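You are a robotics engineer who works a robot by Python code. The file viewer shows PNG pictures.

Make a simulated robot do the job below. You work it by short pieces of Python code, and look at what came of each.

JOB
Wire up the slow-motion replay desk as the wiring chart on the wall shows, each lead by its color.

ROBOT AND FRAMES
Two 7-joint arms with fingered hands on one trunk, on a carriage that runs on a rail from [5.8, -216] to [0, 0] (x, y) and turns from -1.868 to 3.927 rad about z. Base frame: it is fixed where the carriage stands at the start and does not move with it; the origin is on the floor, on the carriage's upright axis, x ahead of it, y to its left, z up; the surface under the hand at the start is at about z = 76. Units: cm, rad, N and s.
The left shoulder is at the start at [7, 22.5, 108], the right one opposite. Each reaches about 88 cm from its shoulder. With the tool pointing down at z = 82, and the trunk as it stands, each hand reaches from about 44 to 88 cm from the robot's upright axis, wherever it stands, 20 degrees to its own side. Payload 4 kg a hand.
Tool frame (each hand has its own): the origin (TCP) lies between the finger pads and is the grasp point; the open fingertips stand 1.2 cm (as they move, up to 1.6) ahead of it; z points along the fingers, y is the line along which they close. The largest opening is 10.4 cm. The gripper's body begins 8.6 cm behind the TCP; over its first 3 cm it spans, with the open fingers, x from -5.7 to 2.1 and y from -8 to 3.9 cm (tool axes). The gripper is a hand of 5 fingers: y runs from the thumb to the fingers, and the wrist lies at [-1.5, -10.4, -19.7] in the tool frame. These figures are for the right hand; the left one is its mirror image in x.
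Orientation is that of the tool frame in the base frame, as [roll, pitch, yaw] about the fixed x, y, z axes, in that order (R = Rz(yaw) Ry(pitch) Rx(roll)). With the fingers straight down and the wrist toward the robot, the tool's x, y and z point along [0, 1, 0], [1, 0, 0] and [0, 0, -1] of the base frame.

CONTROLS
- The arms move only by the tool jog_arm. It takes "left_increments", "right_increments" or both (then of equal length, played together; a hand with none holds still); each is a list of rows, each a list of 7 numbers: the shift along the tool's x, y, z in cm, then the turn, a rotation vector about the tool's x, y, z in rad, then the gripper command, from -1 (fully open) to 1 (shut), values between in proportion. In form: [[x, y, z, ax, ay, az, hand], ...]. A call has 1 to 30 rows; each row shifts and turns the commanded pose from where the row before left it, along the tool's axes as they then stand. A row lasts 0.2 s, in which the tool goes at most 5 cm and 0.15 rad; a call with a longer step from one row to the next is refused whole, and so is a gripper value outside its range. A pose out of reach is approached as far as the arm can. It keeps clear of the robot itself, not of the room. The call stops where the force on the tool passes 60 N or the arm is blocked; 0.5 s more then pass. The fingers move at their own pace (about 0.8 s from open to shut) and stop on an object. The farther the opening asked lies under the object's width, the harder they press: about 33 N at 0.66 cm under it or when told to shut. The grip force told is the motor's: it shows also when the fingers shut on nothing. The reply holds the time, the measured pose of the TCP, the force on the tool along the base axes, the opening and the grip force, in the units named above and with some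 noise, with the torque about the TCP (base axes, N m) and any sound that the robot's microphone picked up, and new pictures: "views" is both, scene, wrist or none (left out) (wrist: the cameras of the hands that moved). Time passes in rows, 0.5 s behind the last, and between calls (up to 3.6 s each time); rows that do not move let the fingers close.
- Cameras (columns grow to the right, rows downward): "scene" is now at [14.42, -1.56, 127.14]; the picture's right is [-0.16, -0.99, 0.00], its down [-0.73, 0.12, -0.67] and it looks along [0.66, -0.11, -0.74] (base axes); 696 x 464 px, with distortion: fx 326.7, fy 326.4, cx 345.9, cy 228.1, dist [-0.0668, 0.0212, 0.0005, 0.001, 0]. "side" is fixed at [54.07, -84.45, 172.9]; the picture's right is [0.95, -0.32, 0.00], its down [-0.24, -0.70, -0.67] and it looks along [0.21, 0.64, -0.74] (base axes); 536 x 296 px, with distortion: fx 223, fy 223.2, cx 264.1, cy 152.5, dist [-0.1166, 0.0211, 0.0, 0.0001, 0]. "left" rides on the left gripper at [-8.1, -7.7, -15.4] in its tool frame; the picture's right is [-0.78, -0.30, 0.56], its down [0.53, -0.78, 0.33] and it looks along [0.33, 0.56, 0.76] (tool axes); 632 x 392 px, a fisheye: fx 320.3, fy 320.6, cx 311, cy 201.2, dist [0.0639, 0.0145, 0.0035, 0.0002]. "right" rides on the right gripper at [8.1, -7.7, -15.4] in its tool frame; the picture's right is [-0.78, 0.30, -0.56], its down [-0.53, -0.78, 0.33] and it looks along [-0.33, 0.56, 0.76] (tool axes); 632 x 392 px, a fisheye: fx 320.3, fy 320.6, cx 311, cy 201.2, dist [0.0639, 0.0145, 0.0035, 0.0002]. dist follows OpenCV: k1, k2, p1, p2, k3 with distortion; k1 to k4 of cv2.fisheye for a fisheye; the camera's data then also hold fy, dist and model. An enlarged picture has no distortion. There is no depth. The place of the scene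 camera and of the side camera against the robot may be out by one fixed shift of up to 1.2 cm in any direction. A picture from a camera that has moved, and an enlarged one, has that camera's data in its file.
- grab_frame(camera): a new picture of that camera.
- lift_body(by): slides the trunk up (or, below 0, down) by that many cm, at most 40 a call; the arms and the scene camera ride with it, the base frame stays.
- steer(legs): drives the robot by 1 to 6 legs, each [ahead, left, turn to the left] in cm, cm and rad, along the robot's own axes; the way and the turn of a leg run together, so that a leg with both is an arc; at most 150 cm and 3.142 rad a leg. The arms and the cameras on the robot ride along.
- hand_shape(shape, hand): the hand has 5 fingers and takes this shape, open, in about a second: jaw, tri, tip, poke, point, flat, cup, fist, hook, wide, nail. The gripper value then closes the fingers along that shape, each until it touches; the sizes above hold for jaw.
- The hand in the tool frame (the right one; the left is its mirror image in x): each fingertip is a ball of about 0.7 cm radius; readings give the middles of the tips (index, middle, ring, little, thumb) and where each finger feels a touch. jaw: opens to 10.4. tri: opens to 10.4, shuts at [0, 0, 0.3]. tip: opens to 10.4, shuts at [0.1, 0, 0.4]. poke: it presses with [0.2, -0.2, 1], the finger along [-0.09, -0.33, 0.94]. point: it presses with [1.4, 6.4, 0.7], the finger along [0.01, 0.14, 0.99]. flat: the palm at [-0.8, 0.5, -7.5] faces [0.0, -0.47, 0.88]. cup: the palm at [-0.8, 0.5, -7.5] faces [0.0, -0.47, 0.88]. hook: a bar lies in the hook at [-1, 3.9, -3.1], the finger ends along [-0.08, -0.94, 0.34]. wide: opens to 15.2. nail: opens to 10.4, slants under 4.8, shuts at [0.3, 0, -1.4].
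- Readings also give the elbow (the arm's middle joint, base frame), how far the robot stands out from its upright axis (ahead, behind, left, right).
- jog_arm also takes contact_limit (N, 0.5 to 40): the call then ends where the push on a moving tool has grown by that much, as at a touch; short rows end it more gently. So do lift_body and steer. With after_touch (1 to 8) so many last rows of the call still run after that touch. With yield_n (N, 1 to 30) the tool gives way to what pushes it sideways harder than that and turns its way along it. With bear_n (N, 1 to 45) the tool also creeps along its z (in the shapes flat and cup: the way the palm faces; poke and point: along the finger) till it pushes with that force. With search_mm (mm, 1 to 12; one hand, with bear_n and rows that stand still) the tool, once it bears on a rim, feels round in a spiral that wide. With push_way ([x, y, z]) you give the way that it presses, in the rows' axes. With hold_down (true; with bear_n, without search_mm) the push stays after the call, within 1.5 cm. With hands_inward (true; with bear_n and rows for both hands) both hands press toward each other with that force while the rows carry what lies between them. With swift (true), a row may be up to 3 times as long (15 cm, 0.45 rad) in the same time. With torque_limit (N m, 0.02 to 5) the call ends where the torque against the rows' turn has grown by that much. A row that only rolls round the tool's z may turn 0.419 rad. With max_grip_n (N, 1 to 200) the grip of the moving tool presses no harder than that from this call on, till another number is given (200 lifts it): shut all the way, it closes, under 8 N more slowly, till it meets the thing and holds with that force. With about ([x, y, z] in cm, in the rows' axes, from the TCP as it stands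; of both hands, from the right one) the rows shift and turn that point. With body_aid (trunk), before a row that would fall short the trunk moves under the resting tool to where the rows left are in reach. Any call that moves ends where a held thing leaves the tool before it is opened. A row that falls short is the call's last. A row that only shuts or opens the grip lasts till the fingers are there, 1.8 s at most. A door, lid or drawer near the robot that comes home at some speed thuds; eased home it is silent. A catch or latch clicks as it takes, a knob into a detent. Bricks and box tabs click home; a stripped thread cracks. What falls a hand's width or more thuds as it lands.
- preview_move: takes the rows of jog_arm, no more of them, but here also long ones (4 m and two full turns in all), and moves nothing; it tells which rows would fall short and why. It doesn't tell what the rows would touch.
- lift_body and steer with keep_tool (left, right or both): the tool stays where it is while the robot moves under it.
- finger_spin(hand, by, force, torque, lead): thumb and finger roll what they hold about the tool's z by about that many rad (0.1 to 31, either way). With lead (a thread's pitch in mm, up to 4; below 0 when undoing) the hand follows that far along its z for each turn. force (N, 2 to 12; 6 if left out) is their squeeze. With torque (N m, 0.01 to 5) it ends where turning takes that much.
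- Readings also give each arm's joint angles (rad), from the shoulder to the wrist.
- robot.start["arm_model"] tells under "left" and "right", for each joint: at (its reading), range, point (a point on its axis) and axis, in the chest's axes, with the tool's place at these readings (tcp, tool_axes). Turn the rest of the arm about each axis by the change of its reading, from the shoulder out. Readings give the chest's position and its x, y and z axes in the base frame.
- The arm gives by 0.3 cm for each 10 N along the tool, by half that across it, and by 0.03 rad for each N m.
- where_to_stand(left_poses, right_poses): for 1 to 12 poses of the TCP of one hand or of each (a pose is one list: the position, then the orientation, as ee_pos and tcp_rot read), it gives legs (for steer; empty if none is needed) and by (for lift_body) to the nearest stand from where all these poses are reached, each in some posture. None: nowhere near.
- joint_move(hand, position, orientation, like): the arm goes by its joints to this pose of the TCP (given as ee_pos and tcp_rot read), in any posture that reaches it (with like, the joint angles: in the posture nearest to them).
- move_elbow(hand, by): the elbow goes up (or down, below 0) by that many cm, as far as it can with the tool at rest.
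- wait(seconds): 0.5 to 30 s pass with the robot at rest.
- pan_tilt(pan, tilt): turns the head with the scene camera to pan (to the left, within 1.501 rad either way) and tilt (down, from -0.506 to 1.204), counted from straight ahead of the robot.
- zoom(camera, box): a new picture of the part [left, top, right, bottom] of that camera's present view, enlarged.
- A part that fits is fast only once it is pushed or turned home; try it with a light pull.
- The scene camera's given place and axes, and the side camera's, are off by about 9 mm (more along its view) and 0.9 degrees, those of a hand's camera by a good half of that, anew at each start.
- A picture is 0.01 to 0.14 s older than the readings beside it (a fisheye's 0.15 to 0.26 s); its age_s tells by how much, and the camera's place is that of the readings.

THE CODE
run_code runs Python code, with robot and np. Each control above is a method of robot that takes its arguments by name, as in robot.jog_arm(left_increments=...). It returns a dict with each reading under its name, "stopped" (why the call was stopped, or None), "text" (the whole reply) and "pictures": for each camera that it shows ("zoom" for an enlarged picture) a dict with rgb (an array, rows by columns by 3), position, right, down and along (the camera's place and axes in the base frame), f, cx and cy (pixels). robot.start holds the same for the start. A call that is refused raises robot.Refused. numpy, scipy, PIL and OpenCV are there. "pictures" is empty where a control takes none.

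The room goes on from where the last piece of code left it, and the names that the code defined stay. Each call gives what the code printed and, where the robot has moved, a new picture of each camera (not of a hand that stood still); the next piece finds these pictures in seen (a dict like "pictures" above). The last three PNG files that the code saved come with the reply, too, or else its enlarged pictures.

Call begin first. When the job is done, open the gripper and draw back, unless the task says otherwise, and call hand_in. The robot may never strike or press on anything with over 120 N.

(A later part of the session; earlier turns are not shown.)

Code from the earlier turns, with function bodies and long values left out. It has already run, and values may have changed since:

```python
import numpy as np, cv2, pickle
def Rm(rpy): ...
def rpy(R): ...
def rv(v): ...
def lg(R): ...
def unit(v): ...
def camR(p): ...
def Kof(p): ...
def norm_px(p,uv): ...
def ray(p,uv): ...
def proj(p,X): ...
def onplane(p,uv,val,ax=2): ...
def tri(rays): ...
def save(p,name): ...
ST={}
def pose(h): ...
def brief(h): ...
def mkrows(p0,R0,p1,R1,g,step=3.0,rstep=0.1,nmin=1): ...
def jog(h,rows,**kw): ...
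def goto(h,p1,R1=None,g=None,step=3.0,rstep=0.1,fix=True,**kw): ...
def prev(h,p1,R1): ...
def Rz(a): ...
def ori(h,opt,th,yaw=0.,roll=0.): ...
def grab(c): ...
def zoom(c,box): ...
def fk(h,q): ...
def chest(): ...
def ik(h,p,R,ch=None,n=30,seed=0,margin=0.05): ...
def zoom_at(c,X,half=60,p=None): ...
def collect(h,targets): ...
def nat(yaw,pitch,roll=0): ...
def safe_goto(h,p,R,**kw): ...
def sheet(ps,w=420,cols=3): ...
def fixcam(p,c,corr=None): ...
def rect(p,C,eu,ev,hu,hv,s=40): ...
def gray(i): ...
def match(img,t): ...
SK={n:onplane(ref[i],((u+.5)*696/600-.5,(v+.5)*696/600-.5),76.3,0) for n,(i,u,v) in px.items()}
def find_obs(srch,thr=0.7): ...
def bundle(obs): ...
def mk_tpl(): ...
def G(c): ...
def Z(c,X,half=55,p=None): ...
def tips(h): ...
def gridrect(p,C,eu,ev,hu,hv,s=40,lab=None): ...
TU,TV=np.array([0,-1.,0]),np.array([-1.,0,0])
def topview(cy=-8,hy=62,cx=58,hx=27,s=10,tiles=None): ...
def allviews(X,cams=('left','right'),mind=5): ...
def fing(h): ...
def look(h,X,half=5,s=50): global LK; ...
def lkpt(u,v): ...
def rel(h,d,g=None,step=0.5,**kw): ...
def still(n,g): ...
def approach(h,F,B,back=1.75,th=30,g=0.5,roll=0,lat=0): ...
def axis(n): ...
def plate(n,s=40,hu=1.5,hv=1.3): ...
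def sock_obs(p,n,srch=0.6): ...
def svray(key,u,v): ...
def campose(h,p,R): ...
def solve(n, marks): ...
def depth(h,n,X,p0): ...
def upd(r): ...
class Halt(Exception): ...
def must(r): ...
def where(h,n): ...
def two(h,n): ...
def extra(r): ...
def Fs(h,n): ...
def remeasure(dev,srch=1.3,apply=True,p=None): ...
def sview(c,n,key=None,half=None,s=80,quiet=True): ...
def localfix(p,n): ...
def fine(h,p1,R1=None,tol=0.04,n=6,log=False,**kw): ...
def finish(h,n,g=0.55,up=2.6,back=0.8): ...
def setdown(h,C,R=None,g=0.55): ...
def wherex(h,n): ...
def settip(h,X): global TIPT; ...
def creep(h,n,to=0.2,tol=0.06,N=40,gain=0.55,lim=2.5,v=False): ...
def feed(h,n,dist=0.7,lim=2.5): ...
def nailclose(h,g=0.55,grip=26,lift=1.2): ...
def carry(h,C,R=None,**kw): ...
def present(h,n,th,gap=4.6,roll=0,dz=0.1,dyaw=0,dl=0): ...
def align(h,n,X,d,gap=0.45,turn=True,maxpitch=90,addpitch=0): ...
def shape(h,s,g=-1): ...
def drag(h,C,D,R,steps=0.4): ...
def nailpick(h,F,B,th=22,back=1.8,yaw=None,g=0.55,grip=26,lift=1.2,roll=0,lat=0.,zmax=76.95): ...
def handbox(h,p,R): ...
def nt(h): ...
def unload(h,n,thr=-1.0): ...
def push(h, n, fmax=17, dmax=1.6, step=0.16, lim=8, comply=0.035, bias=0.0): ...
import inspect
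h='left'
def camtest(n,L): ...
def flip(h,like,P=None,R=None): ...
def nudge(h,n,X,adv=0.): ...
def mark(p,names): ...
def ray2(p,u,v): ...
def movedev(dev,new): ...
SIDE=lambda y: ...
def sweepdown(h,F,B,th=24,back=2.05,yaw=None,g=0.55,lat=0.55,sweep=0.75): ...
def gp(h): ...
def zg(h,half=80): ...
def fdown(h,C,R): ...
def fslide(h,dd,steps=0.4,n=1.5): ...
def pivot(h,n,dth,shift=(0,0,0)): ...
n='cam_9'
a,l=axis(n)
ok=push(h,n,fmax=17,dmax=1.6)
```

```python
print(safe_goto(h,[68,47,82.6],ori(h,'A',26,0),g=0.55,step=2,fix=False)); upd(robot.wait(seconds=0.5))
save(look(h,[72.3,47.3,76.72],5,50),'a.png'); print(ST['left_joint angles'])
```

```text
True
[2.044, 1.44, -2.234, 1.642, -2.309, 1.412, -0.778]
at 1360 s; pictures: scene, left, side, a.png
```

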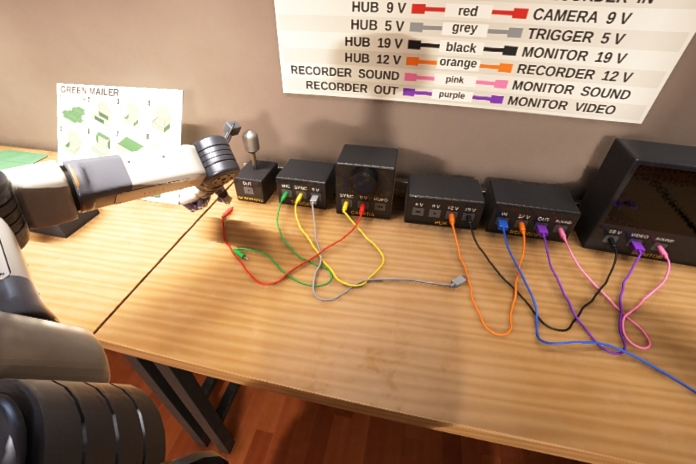

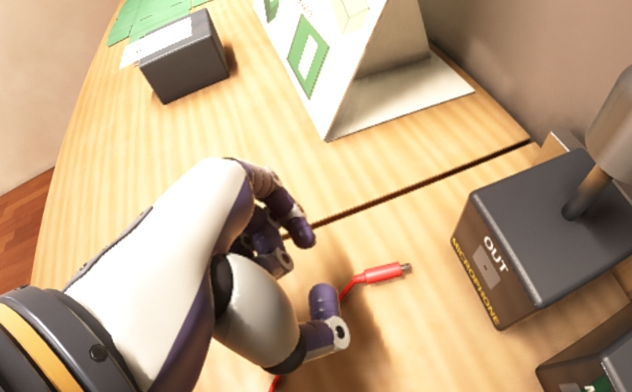

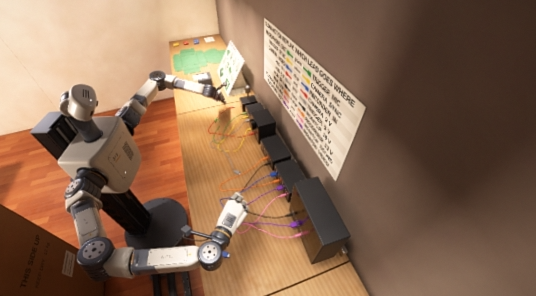

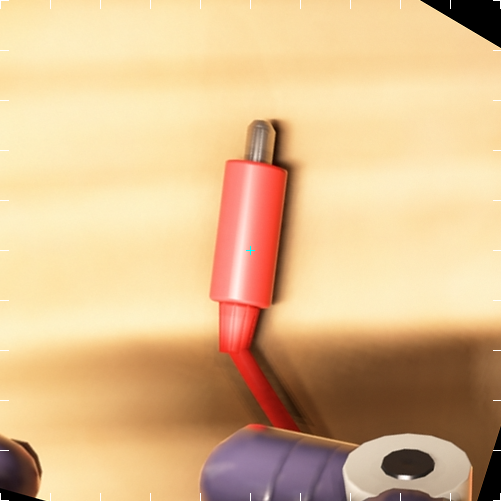

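```python
F=lkpt(257,164); B=lkpt(241,302); print(F,B)
C=nailpick(h,F,B,th=26,back=2.0,g=0.55,lat=0.1)
carry(h,[70,47,82]); carry(h,[62,42,96]); carry(h,[60,30,101],ori(h,'A',26,0)); print(brief(h),fing(h))
```

```text
[74.02 47.16 76.72] [71.26 47.48 76.72]
yaw -6.6 down [76.783 76.808] [[0.2, 1.93, -0.76], None, None, None, [0.26, -2.13, -0.83]]
0.67 [-0.42, 0.92, -1.35] [-0.33, -1.3, -1.48] touch=[[-0.29, 0.45, -1.31], None, None, None, [-0.16, -0.8, -1.36]]
left p=[72.6  47.31 76.42] rpy=[3.141 0.459 3.019] F=[0.1, -0.1, -0.3] w=0.5 g=11.4 stop=None [-0.37, 0.76, -1.41] [-0.33, -1.3, -1.48] touch=[[-0.23, 0.35, -1.31], None, None, None, [-0.42, -0.78, -1.32]]
left p=[60.6  29.85 99.7 ] rpy=[ 3.139  0.451 -3.138] F=[1.1, 0.5, -0.5] w=0.49 g=11.8 stop=None [-0.41, 0.8, -1.21] [-0.33, -1.3, -1.48] touch=[[-0.29, 0.48, -1.26], None, None, None, [-0.36, -0.71, -1.32]]
at 1377 s; pictures: scene, left, side
```

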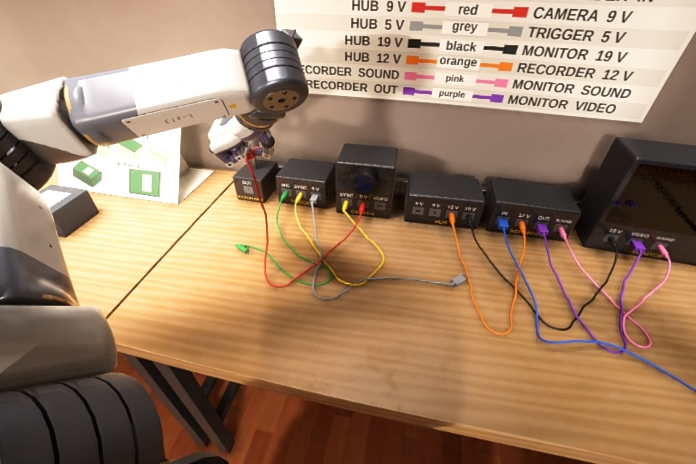

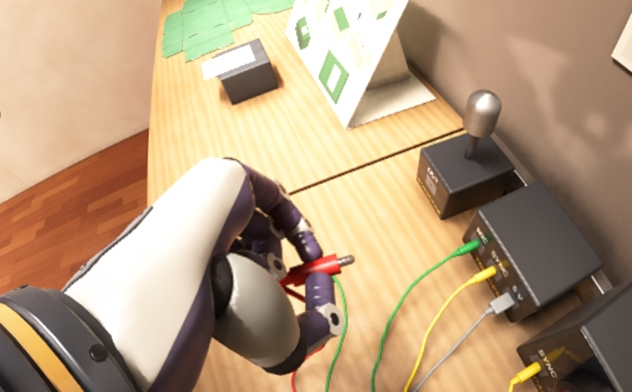

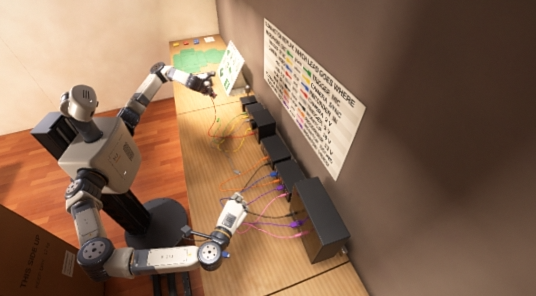

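```python
carry(h,[57,14,96]); carry(h,[60,4,88],ori(h,'A',26,-5)); carry(h,[68,-2,80.5],ori(h,'A',26,-8)); print(brief(h),fing(h))
setdown(h,[69,-2.5]); upd(robot.wait(seconds=0.5))
print(safe_goto(h,[66,-2,85],ori(h,'A',26,-8),g=0.55,step=2,fix=False))
```

```text
left p=[68.21 -2.15 79.03] rpy=[3.139 0.458 2.997] F=[0.1, 0.2, -0.4] w=0.49 g=12.1 stop=None [-0.41, 0.8, -1.21] [-0.33, -1.3, -1.48] touch=[[-0.31, 0.42, -1.3], None, None, None, [-0.4, -0.82, -1.28]]
True
at 1394 s; pictures: scene, left, side
```

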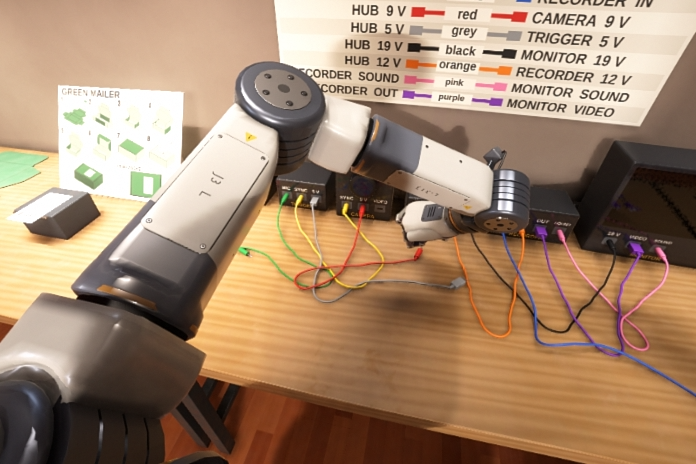

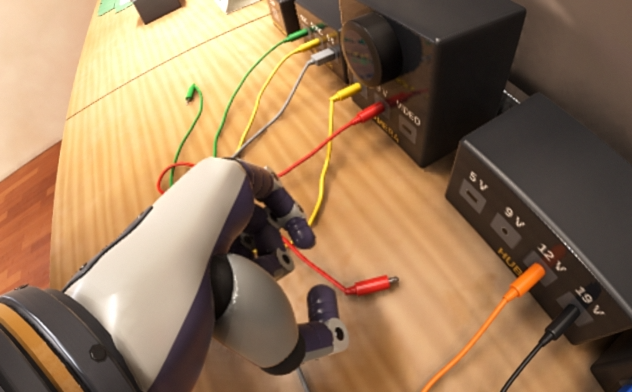

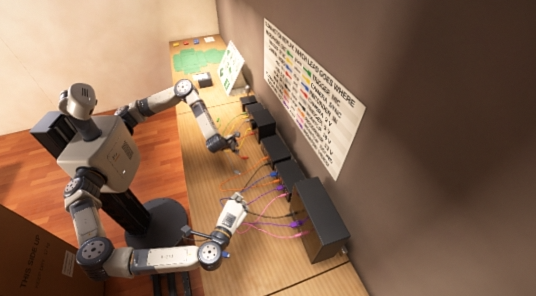

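```python
print(safe_goto(h,[58,20,90],ori(h,'A',24,-15),g=0.55,step=2.5,fix=False))
print(safe_goto(h,[54,37,84],ori(h,'A',22,-30),g=0.55,step=2.5,fix=False)); upd(robot.wait(seconds=0.5))
X=np.array([58.5,35,76.65]); a_=Z(h,X,110); LK=(X,7,40,a_); save(gridrect(a_,X,TU,TV,7,7,40),'a.png'); print(ST['left_joint angles'])
for yw in (-60,-90,-120,-135): print(yw,prev(h,[58.5,36.5,76],ori(h,'A',24,yw))['text'].split('\n')[0][:150])
```

```text
True
True
[2.096, 1.901, -2.108, 2.304, -2.436, 1.477, -1.208]
-60 every row is in reach
-90 every row is in reach
-120 every row is in reach
-135 every row is in reach
at 1399 s; pictures: scene, left, side, a.png
```

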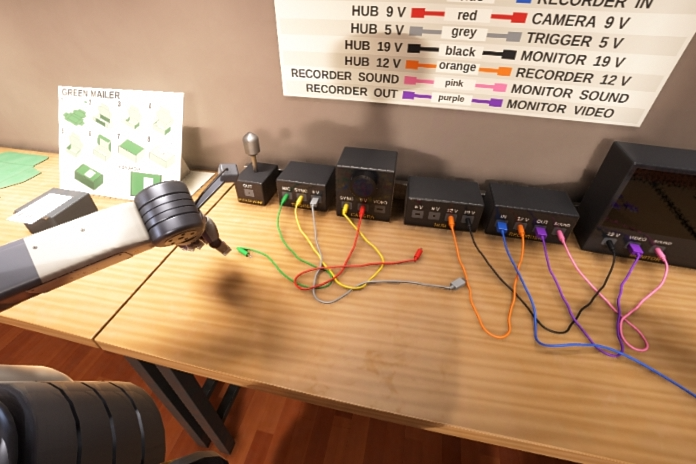

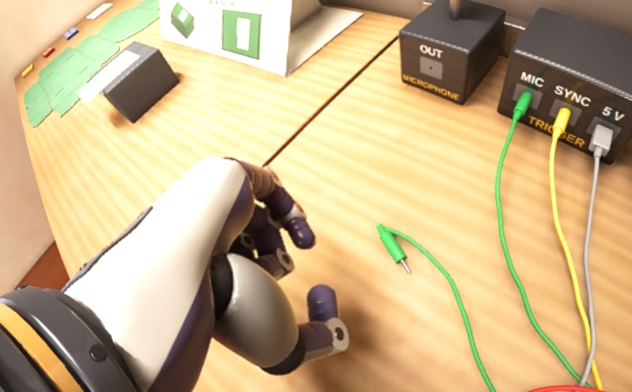

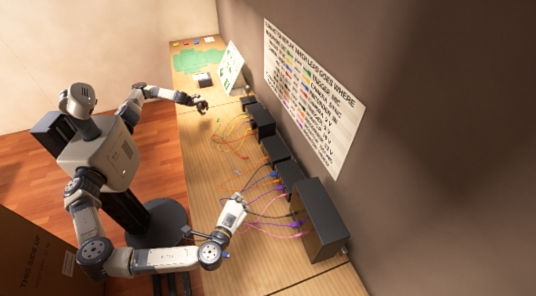

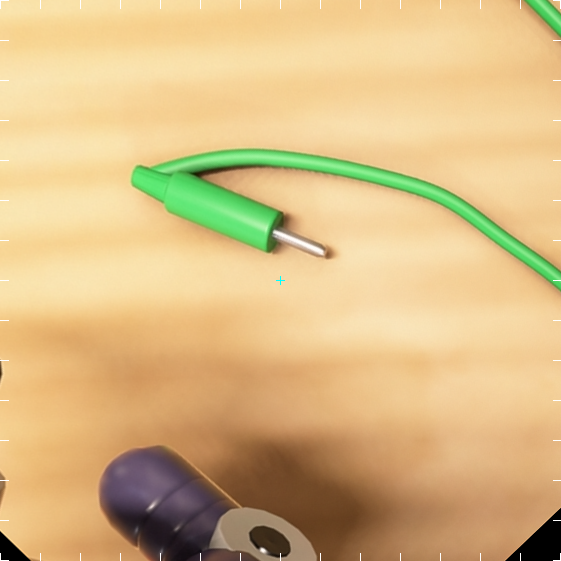

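```python
print(safe_goto(h,[57,38,85],ori(h,'A',24,-75),g=0.55,step=2,fix=False))
print(safe_goto(h,[61,39,82.6],ori(h,'A',24,-120),g=0.55,step=2,fix=False)); upd(robot.wait(seconds=0.5))
save(look(h,[60,35.5,76.6],5,50),'a.png'); print(ST['left_joint angles'],ST['left_elbow'])
```

```text
True
SKIP [61, 39, 82.6] left hand would fall short: row 4, 5, 6 (row 4: joint 7 at its end (1 is at the shoulder); short by 0.7 cm and 0.122 rad; another posture of the arm reaches the last pose; with body_aid the robot looks for a place from which the rows are in reach)
False
[2.047, 1.976, -1.953, 1.965, -1.789, 0.941, -2.393] [13.76, 52.96, 98.66]
at 1402 s; pictures: scene, left, side, a.png
```

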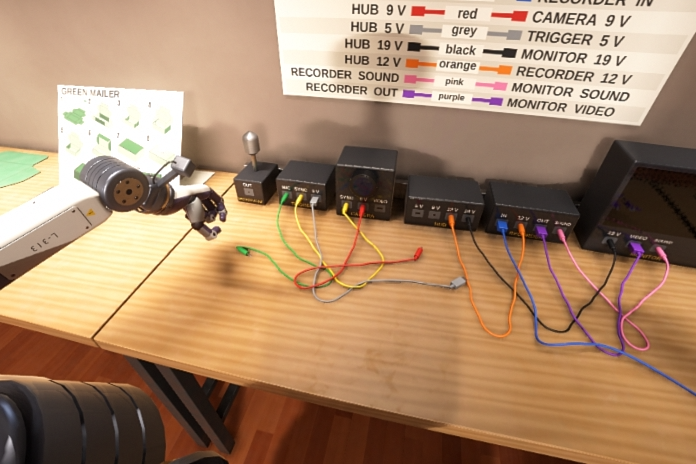

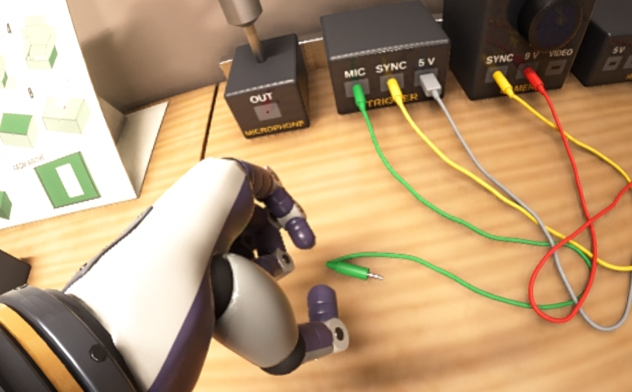

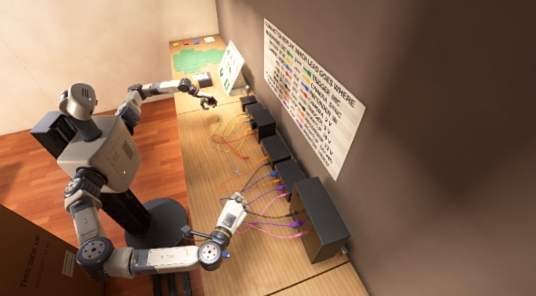

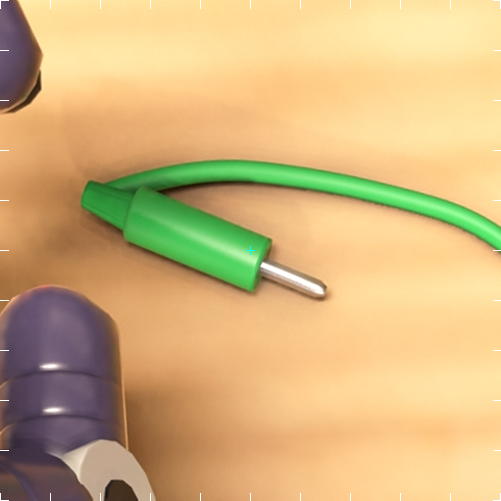

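```python
r=upd(robot.move_elbow(hand='left',by=14)); print(r['stopped'],ST['left_joint angles'],ST['left_elbow'])
for yw in (-100,-110,-120,-130): print(yw,prev(h,[59.5,36,75.6],ori(h,'A',24,yw))['text'].split('\n')[0][:150])
```

```text
None [0.874, 1.976, -1.189, 1.963, -1.562, 0.475, -2.316] [15.38, 52.17, 112.79]
-100 left hand would fall short: row 4 (row 4: joint 3, 7 at its end (1 is at the shoulder); short by 1.3 cm and 0.07 rad; another posture of the arm reach
-110 left hand would fall short: row 3, 4, 5 (row 3: joint 7 at its end (1 is at the shoulder); short by 0.8 cm and 0.052 rad; another posture of the arm r
-120 left hand would fall short: row 3, 4, 5, 6 (row 3: joint 7 at its end (1 is at the shoulder); short by 0.6 cm and 0.052 rad; another posture of the ar
-130 left hand would fall short: row 3, 4, 5, 6, 7 (row 3: joint 7 at its end (1 is at the shoulder); short by 1.1 cm and 0.105 rad; another posture of the
at 1404 s; pictures: scene, side
```

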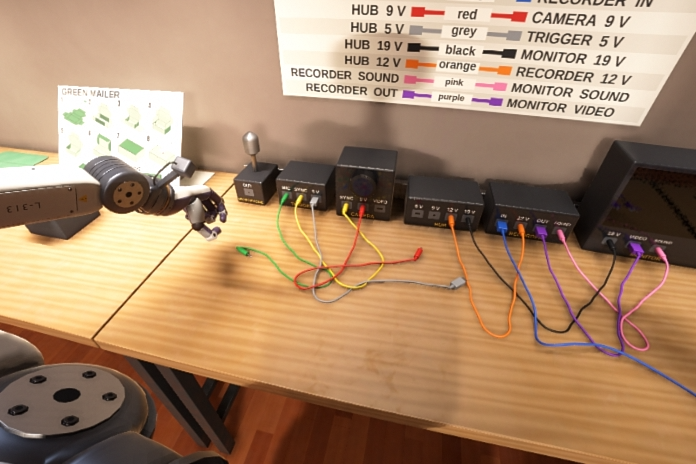

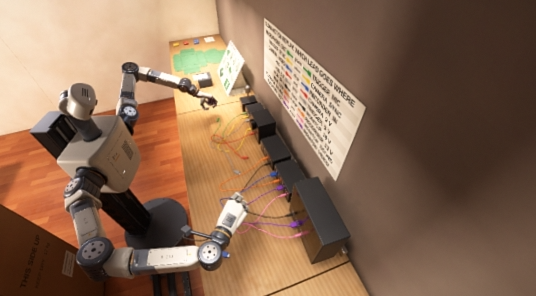

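```python
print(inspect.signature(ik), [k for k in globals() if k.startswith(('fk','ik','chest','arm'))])
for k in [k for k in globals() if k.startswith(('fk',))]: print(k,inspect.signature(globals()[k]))
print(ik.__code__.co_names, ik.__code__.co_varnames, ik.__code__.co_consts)
print([k for k in ST if 'chest' in k])
```

```text
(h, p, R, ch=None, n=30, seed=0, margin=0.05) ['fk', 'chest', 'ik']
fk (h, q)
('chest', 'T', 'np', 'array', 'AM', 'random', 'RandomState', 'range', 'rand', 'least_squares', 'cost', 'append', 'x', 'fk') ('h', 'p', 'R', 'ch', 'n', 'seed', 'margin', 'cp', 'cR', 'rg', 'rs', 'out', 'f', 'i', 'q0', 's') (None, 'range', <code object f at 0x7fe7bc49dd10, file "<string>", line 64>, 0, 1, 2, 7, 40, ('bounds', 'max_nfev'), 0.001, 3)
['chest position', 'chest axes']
at 1404 s; pictures: none, as the robot has not moved
```

```python
for th,yw in ((24,-115),(15,-115),(24,-100)):
    out=ik(h,np.array([59.8,36.5,75.5]),ori(h,'A',th,yw),n=60)
    print(th,yw)
    L=sorted([(np.round(o[0],2).tolist(),np.round(o[1],0).tolist()) for o in out],key=lambda o:o[1][2])
    for o in [o for o in L if o[0][4]+o[0][6]<0][::2]: print('  ',o)
```

```text
24 -115
   ([1.38, 0.23, 1.75, 1.46, -0.84, -1.93, -1.64], [47.0, 19.0, 98.0])
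   ([-0.56, 2.01, -0.38, 1.46, -2.81, -0.67, -1.32], [32.0, 46.0, 115.0])
15 -115
   ([1.34, 0.13, 1.68, 1.58, -0.77, -1.89, -1.7], [47.0, 16.0, 97.0])
24 -100
   ([1.43, 0.17, 1.81, 1.62, -0.8, -1.81, -1.53], [47.0, 16.0, 100.0])
   ([-0.33, 1.98, -0.53, 1.62, -2.8, -0.4, -1.19], [29.0, 48.0, 116.0])
   ([-0.33, 1.97, -0.53, 1.62, -2.81, -0.39, -1.18], [29.0, 48.0, 116.0])
at 1404 s; pictures: none, as the robot has not moved
```

```python
print(safe_goto(h,[56,36,99],ori(h,'A',24,-70),g=0.55,step=2.5,fix=False)); q=ST['left_joint angles']; print(q,ST['left_elbow'])
flip(h,[q[0],q[1],q[2],q[3],q[4]+np.pi,-q[5],q[6]+np.pi],P=[57,36,99],R=ori(h,'A',24,-80))
for P,yw in (([61,39,82.6],-120),([59.5,36,75.6],-125),([76,44,79],0)): print(yw,prev(h,P,ori(h,'A',24,yw))['text'].split('\n')[0][:150])
```

```text
True
[0.895, 2.063, -0.787, 2.021, -1.449, 0.862, -2.178] [12.55, 51.84, 115.1]
None [0.922, 1.993, -0.791, 1.908, 1.852, -0.895, 0.658] [14.49, 52.16, 113.39] left p=[57.08 35.96 99.04] rpy=[-3.139  0.419  1.747] F=[1.0, 0.5, 0.1] w=2.42 g=0.0 stop=None
-120 every row is in reach
-125 every row is in reach
0 every row is in reach
at 1411 s; pictures: scene, left, side
```

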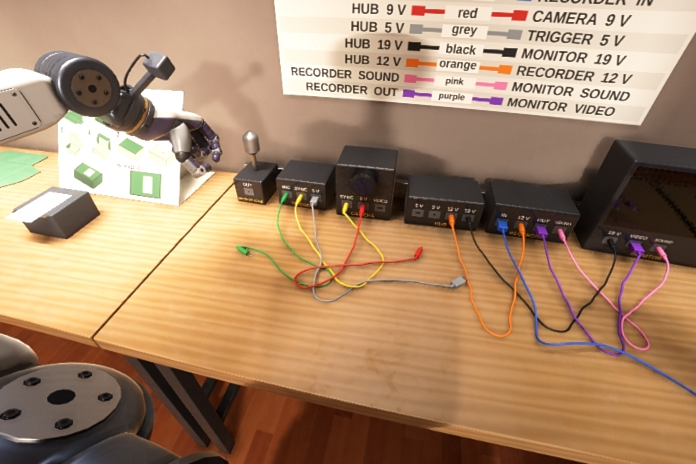

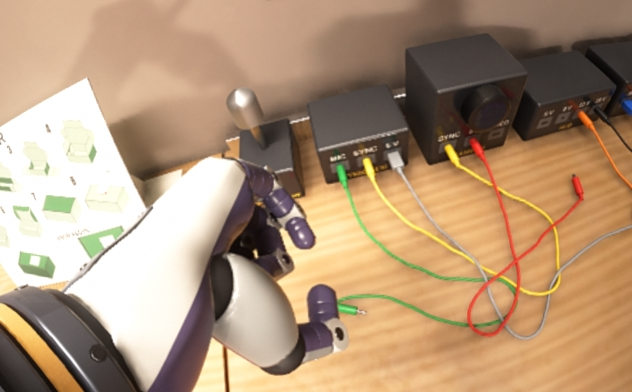

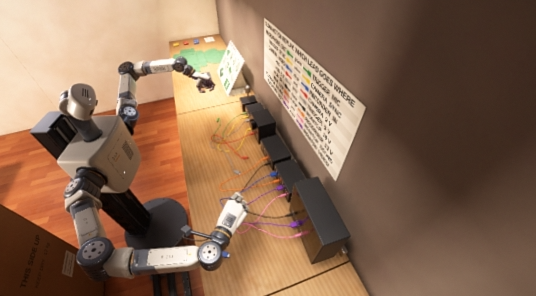

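```python
print(safe_goto(h,[61,39,82.6],ori(h,'A',24,-118),g=0.55,step=2,fix=False)); upd(robot.wait(seconds=0.5))
save(look(h,[60,35.5,76.6],5,50),'a.png'); print(ST['left_joint angles'],ST['left_elbow'])
```

```text
True
[1.016, 1.616, -1.19, 1.349, 2.335, -1.03, -0.562] [24.45, 51.55, 105.1]
at 1413 s; pictures: scene, left, side, a.png
```

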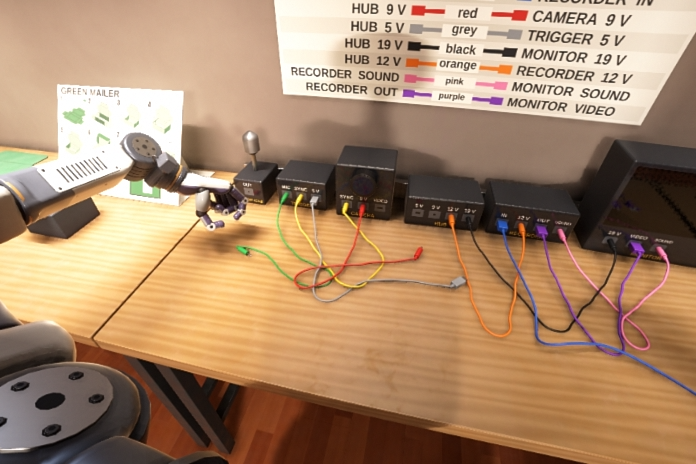

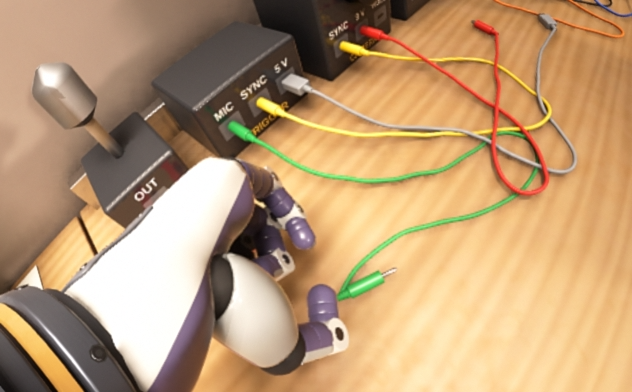

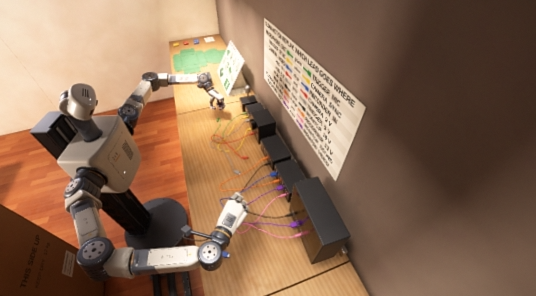

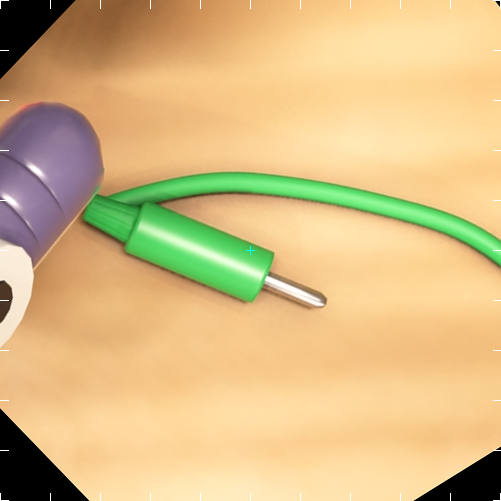

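```python
F=lkpt(263,277); B=lkpt(133,226); d=unit((F-B)*[1,1,0]); lf=np.array([-d[1],d[0],0]); y0=np.degrees(np.arctan2(d[1],d[0])); print(F,B,y0)
R=ori(h,'A',24,y0-3); C=F+0.35*d-0.35*lf; C[2]=77.7; P=C-R@nt(h); g=0.68
p,R0_=pose(h); must(jog(h,mkrows(p,R0_,P+[0,0,2.2],R,g))); must(jog(h,mkrows(P+[0,0,2.2],R,P,R,g,0.5),contact_limit=3))
rel(h,[0,0,-1.3],step=0.12,contact_limit=2.5); print(np.array(tips(h))[[0,4]],fing(h),brief(h)); upd(robot.wait(seconds=0.5)); zg(h,90)
```

```text
[59.46 35.24 76.6 ] [60.48 37.84 76.6 ] -111.42045911920981
[[60.339 34.499 76.845]
 [57.583 35.902 76.934]] [-0.34, 1.51, -1.35] [-0.26, -1.58, -1.49] touch=[] left p=[58.87 34.91 75.47] rpy=[3.139 0.418 1.141] F=[0.6, 0.5, 1.3] w=1.63 g=0.1 stop=stopped in row 10 (left hand): the force on the tool changed by as much as was asked; the commanded pose now lies on the row's line, as far along as the tool got
at 1419 s; pictures: scene, left, side, a.png
```

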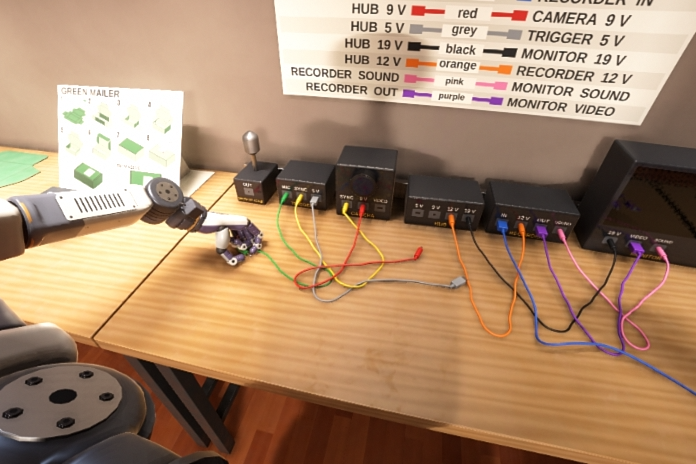

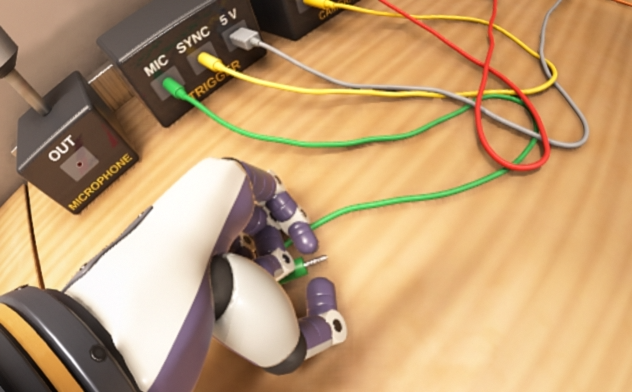

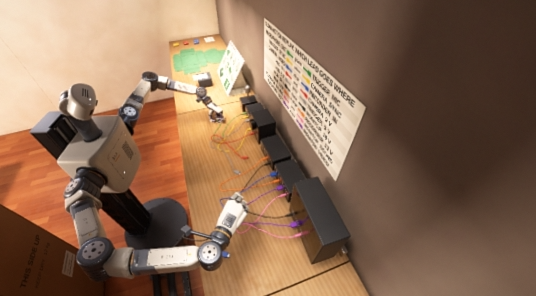

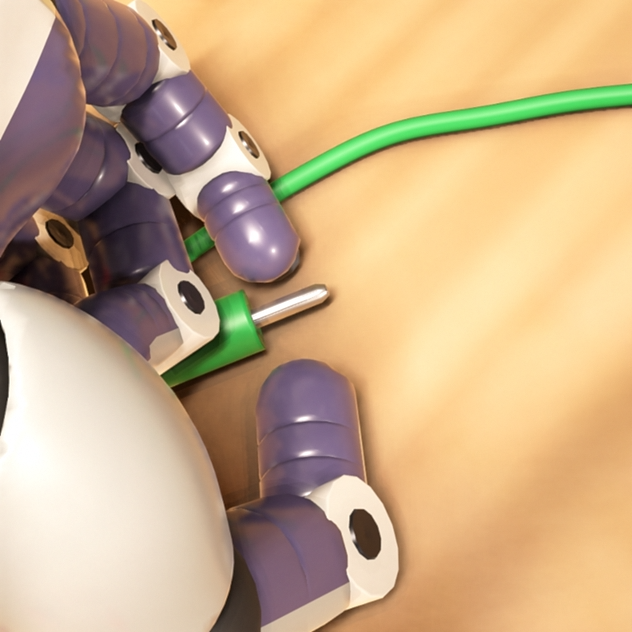

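```python
rel(h,[0,0,0.04]); r=rel(h,-d*2.15,step=0.2,contact_limit=5); print(r['stopped']); upd(robot.wait(seconds=0.5)); print(np.array(tips(h))[[0,4]],fing(h)); zg(h,90)
```

```text
None
[[61.147 36.37  76.826]
 [58.305 37.802 76.865]] [-0.36, 1.6, -1.4] [-0.26, -1.58, -1.49] touch=[]
at 1422 s; pictures: scene, left, side, a.png
```

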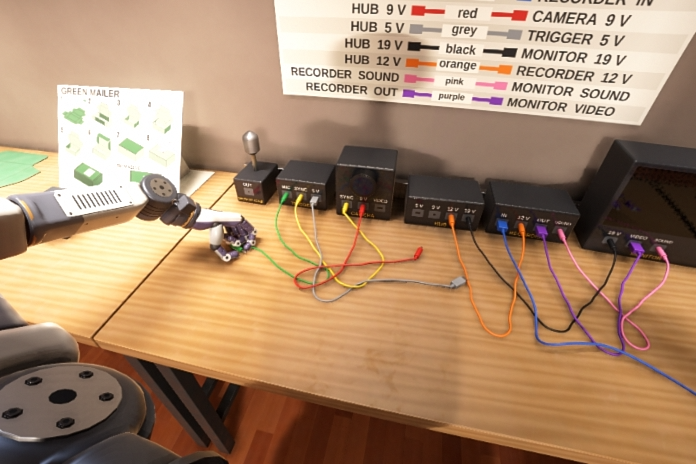

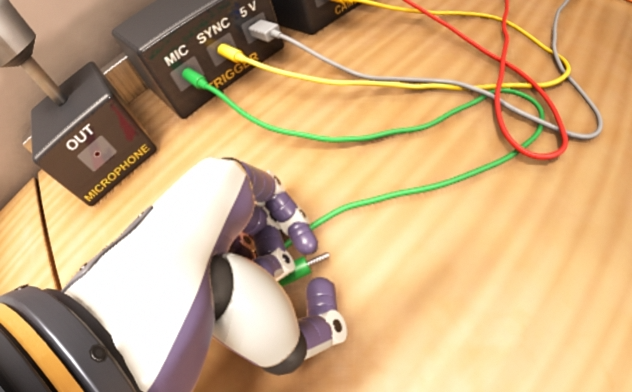

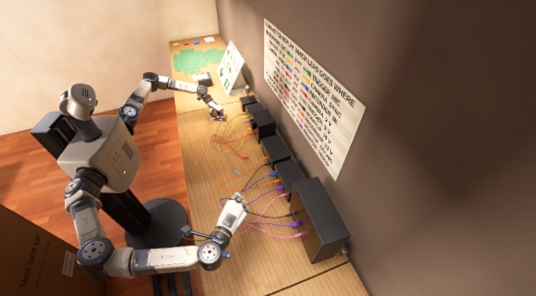

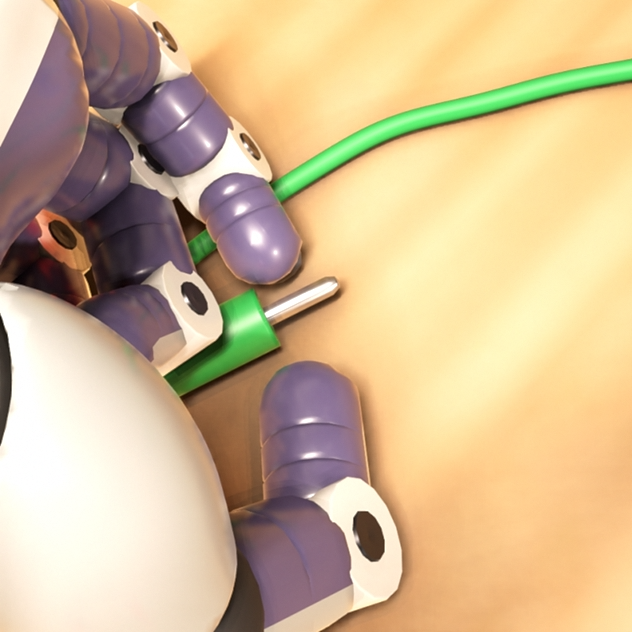

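```python
jog(h,still(3,0.48)); upd(robot.wait(seconds=0.5)); p_,R_=pose(h); i1=Z(h,gp(h)+R_@np.array([-0.8,0,0.3]),90)['rgb']
r=rel(h,-d*1.1,step=0.2,contact_limit=5); upd(robot.wait(seconds=0.5)); p_,R_=pose(h); i2=Z(h,gp(h)+R_@np.array([-0.8,0,0.3]),90)['rgb']
save(np.hstack([i1,i2]),'a.png'); print(np.array(tips(h))[[0,4]],fing(h))
```

```text
[[62.155 37.388 76.951]
 [58.233 39.153 76.89 ]] [-0.15, 2.14, -1.5] [-0.14, -2.16, -1.44] touch=[]
at 1426 s; pictures: scene, left, side, a.png
```

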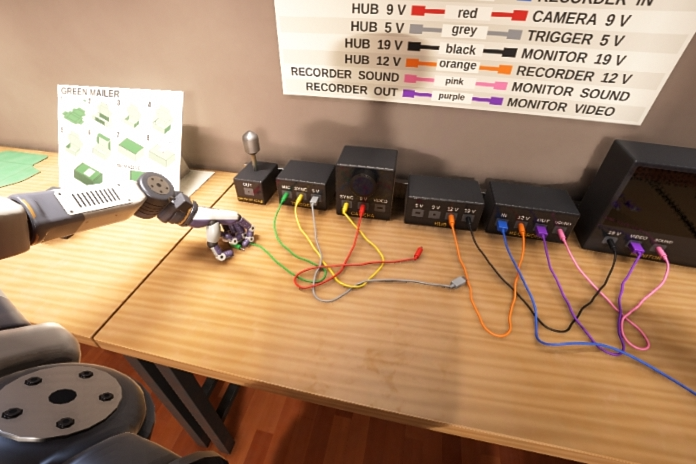

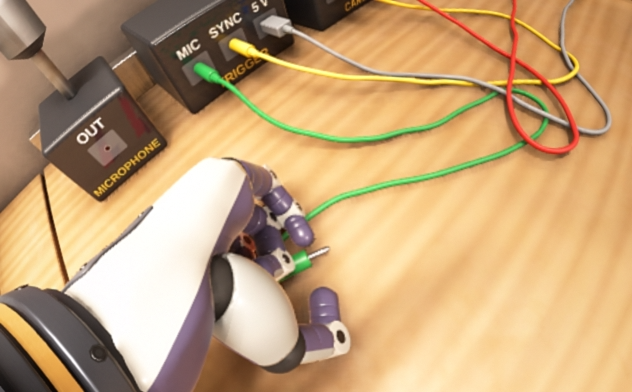

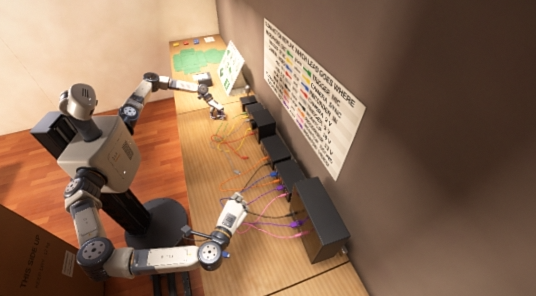

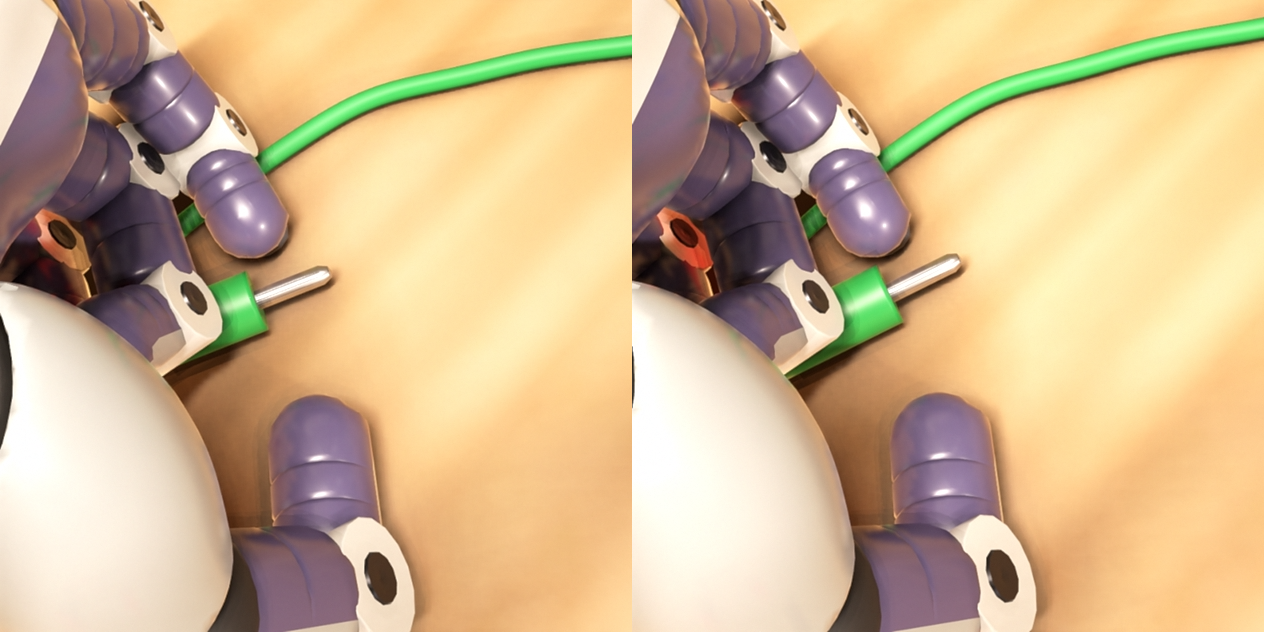

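```python
rel(h,[0,0,2],step=0.5); rel(h,-d*3.5+[0,0,4.5],step=1); upd(robot.wait(seconds=0.5))
save(look(h,[61.3,38.8,76.6],5,50),'a.png')
```

```text
at 1429 s; pictures: scene, left, side, a.png
```

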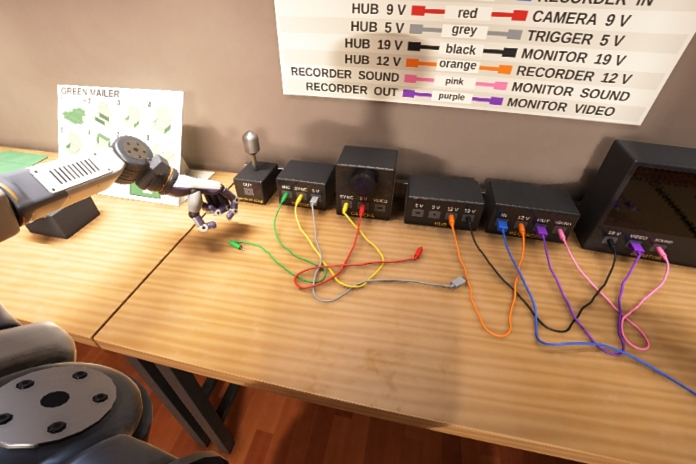

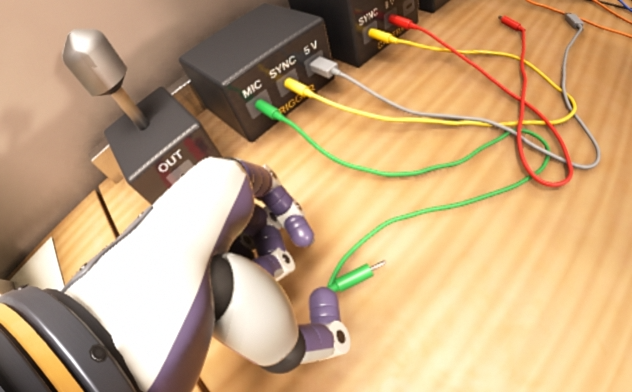

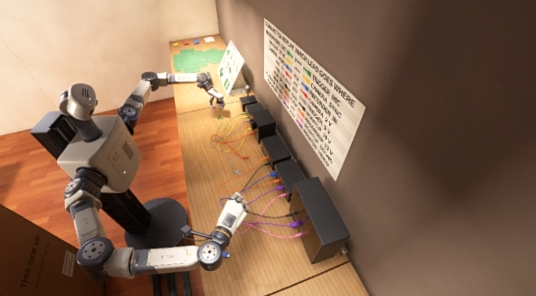

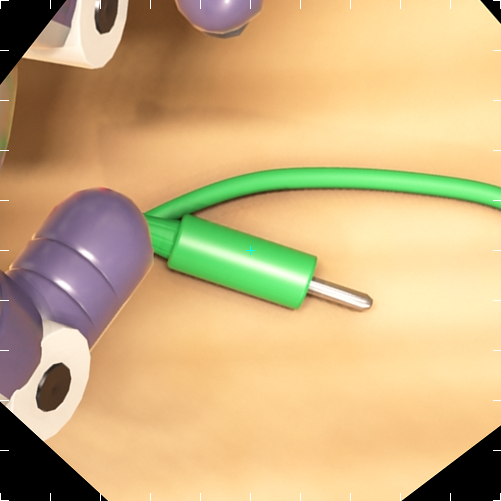

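```python
F=lkpt(309,283); B=lkpt(175,241); d=unit((F-B)*[1,1,0]); lf=np.array([-d[1],d[0],0]); y0=np.degrees(np.arctan2(d[1],d[0])); print(F,B,y0)
R=ori(h,'A',25,y0); C=F-1.7*d-0.27*lf; C[2]=77.9; P=C-R@nt(h); g=0.68
p,R0_=pose(h); must(jog(h,mkrows(p,R0_,P+[0,0,2.2],R,g))); must(jog(h,mkrows(P+[0,0,2.2],R,P,R,g,0.5),contact_limit=3))
rel(h,[0,0,-1.4],step=0.12,contact_limit=2.5); jog(h,still(4,g),bear_n=3,push_way=list(R.T@[0,0,-1.]))
print(np.array(tips(h))[[0,4]],fing(h),brief(h)); upd(robot.wait(seconds=0.5)); zg(h,90)
```

```text
[60.64 37.62 76.6 ] [61.48 40.3  76.6 ] -107.40270413135622
[[62.343 38.772 77.014]
 [59.349 39.822 77.058]] [-0.4, 1.55, -1.39] [-0.32, -1.62, -1.49] touch=[] left p=[60.8  39.01 75.58] rpy=[3.137 0.44  1.268] F=[-1.2, -0.5, 2.6] w=1.67 g=0.0 stop=None
at 1436 s; pictures: scene, left, side, a.png
```

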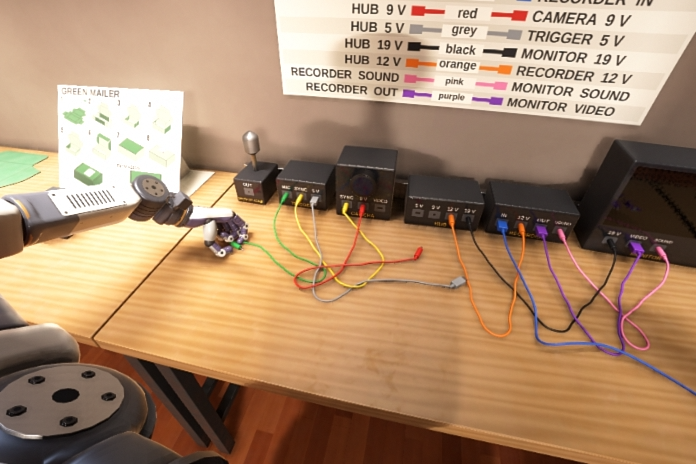

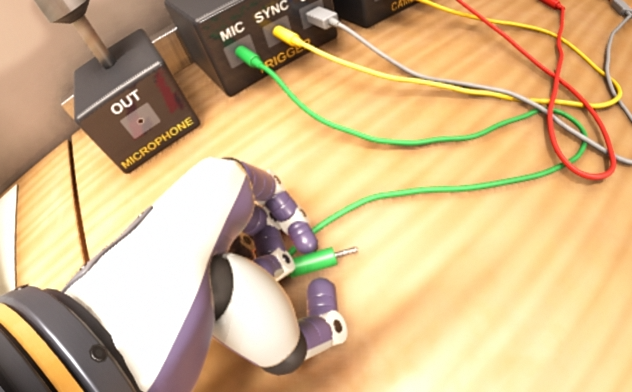

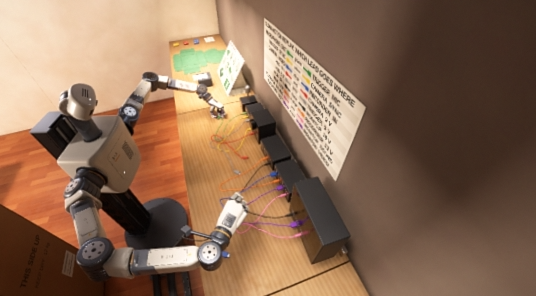

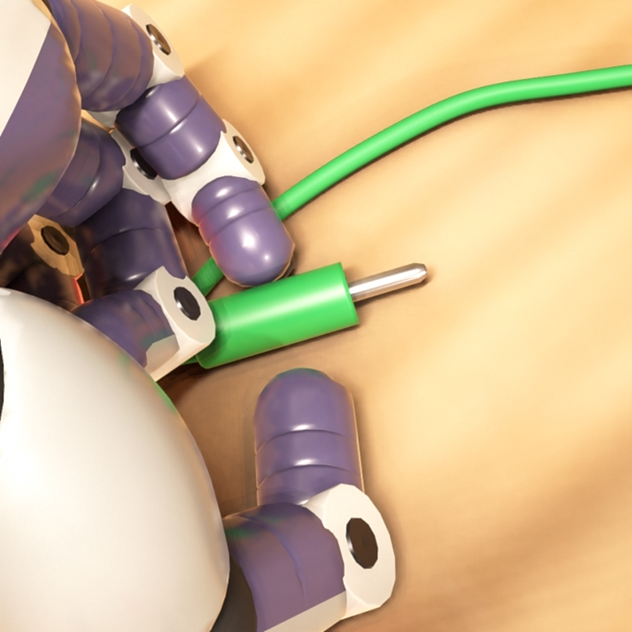

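```python
dn=list(R.T@[0,0,-1.])
jog(h,still(8,1.0),bear_n=3,push_way=dn,max_grip_n=6); print(brief(h),fing(h))
jog(h,still(5,1.0),bear_n=4,push_way=dn); print(np.array(tips(h))[[0,4],2],fing(h))
must(rel(h,[0,0,1.6],step=0.4)); upd(robot.wait(seconds=0.5)); print(brief(h),fing(h)); zg(h,90)
```

```text
left p=[60.91 39.08 75.47] rpy=[3.139 0.441 1.27 ] F=[0.1, 1.1, 3.8] w=0.59 g=6.9 stop=None [-0.44, 0.77, -1.43] [-0.26, -1.24, -1.51] touch=[[-0.28, 0.31, -1.09], None, None, None, [-0.22, -0.64, -1.4]]
[76.804 76.791] [-0.44, 0.77, -1.43] [-0.26, -1.24, -1.51] touch=[[-0.24, 0.29, -1.21], None, None, None, [-0.21, -0.7, -1.37]]
left p=[61.   38.94 76.81] rpy=[3.139 0.442 1.268] F=[-0.5, -0.2, 0.5] w=0.51 g=6.2 stop=None [-0.44, 0.77, -1.43] [-0.26, -1.24, -1.51] touch=[[-0.26, 0.32, -1.05], None, None, None, [-0.2, -0.72, -1.18]]
at 1441 s; pictures: scene, left, side, a.png
```

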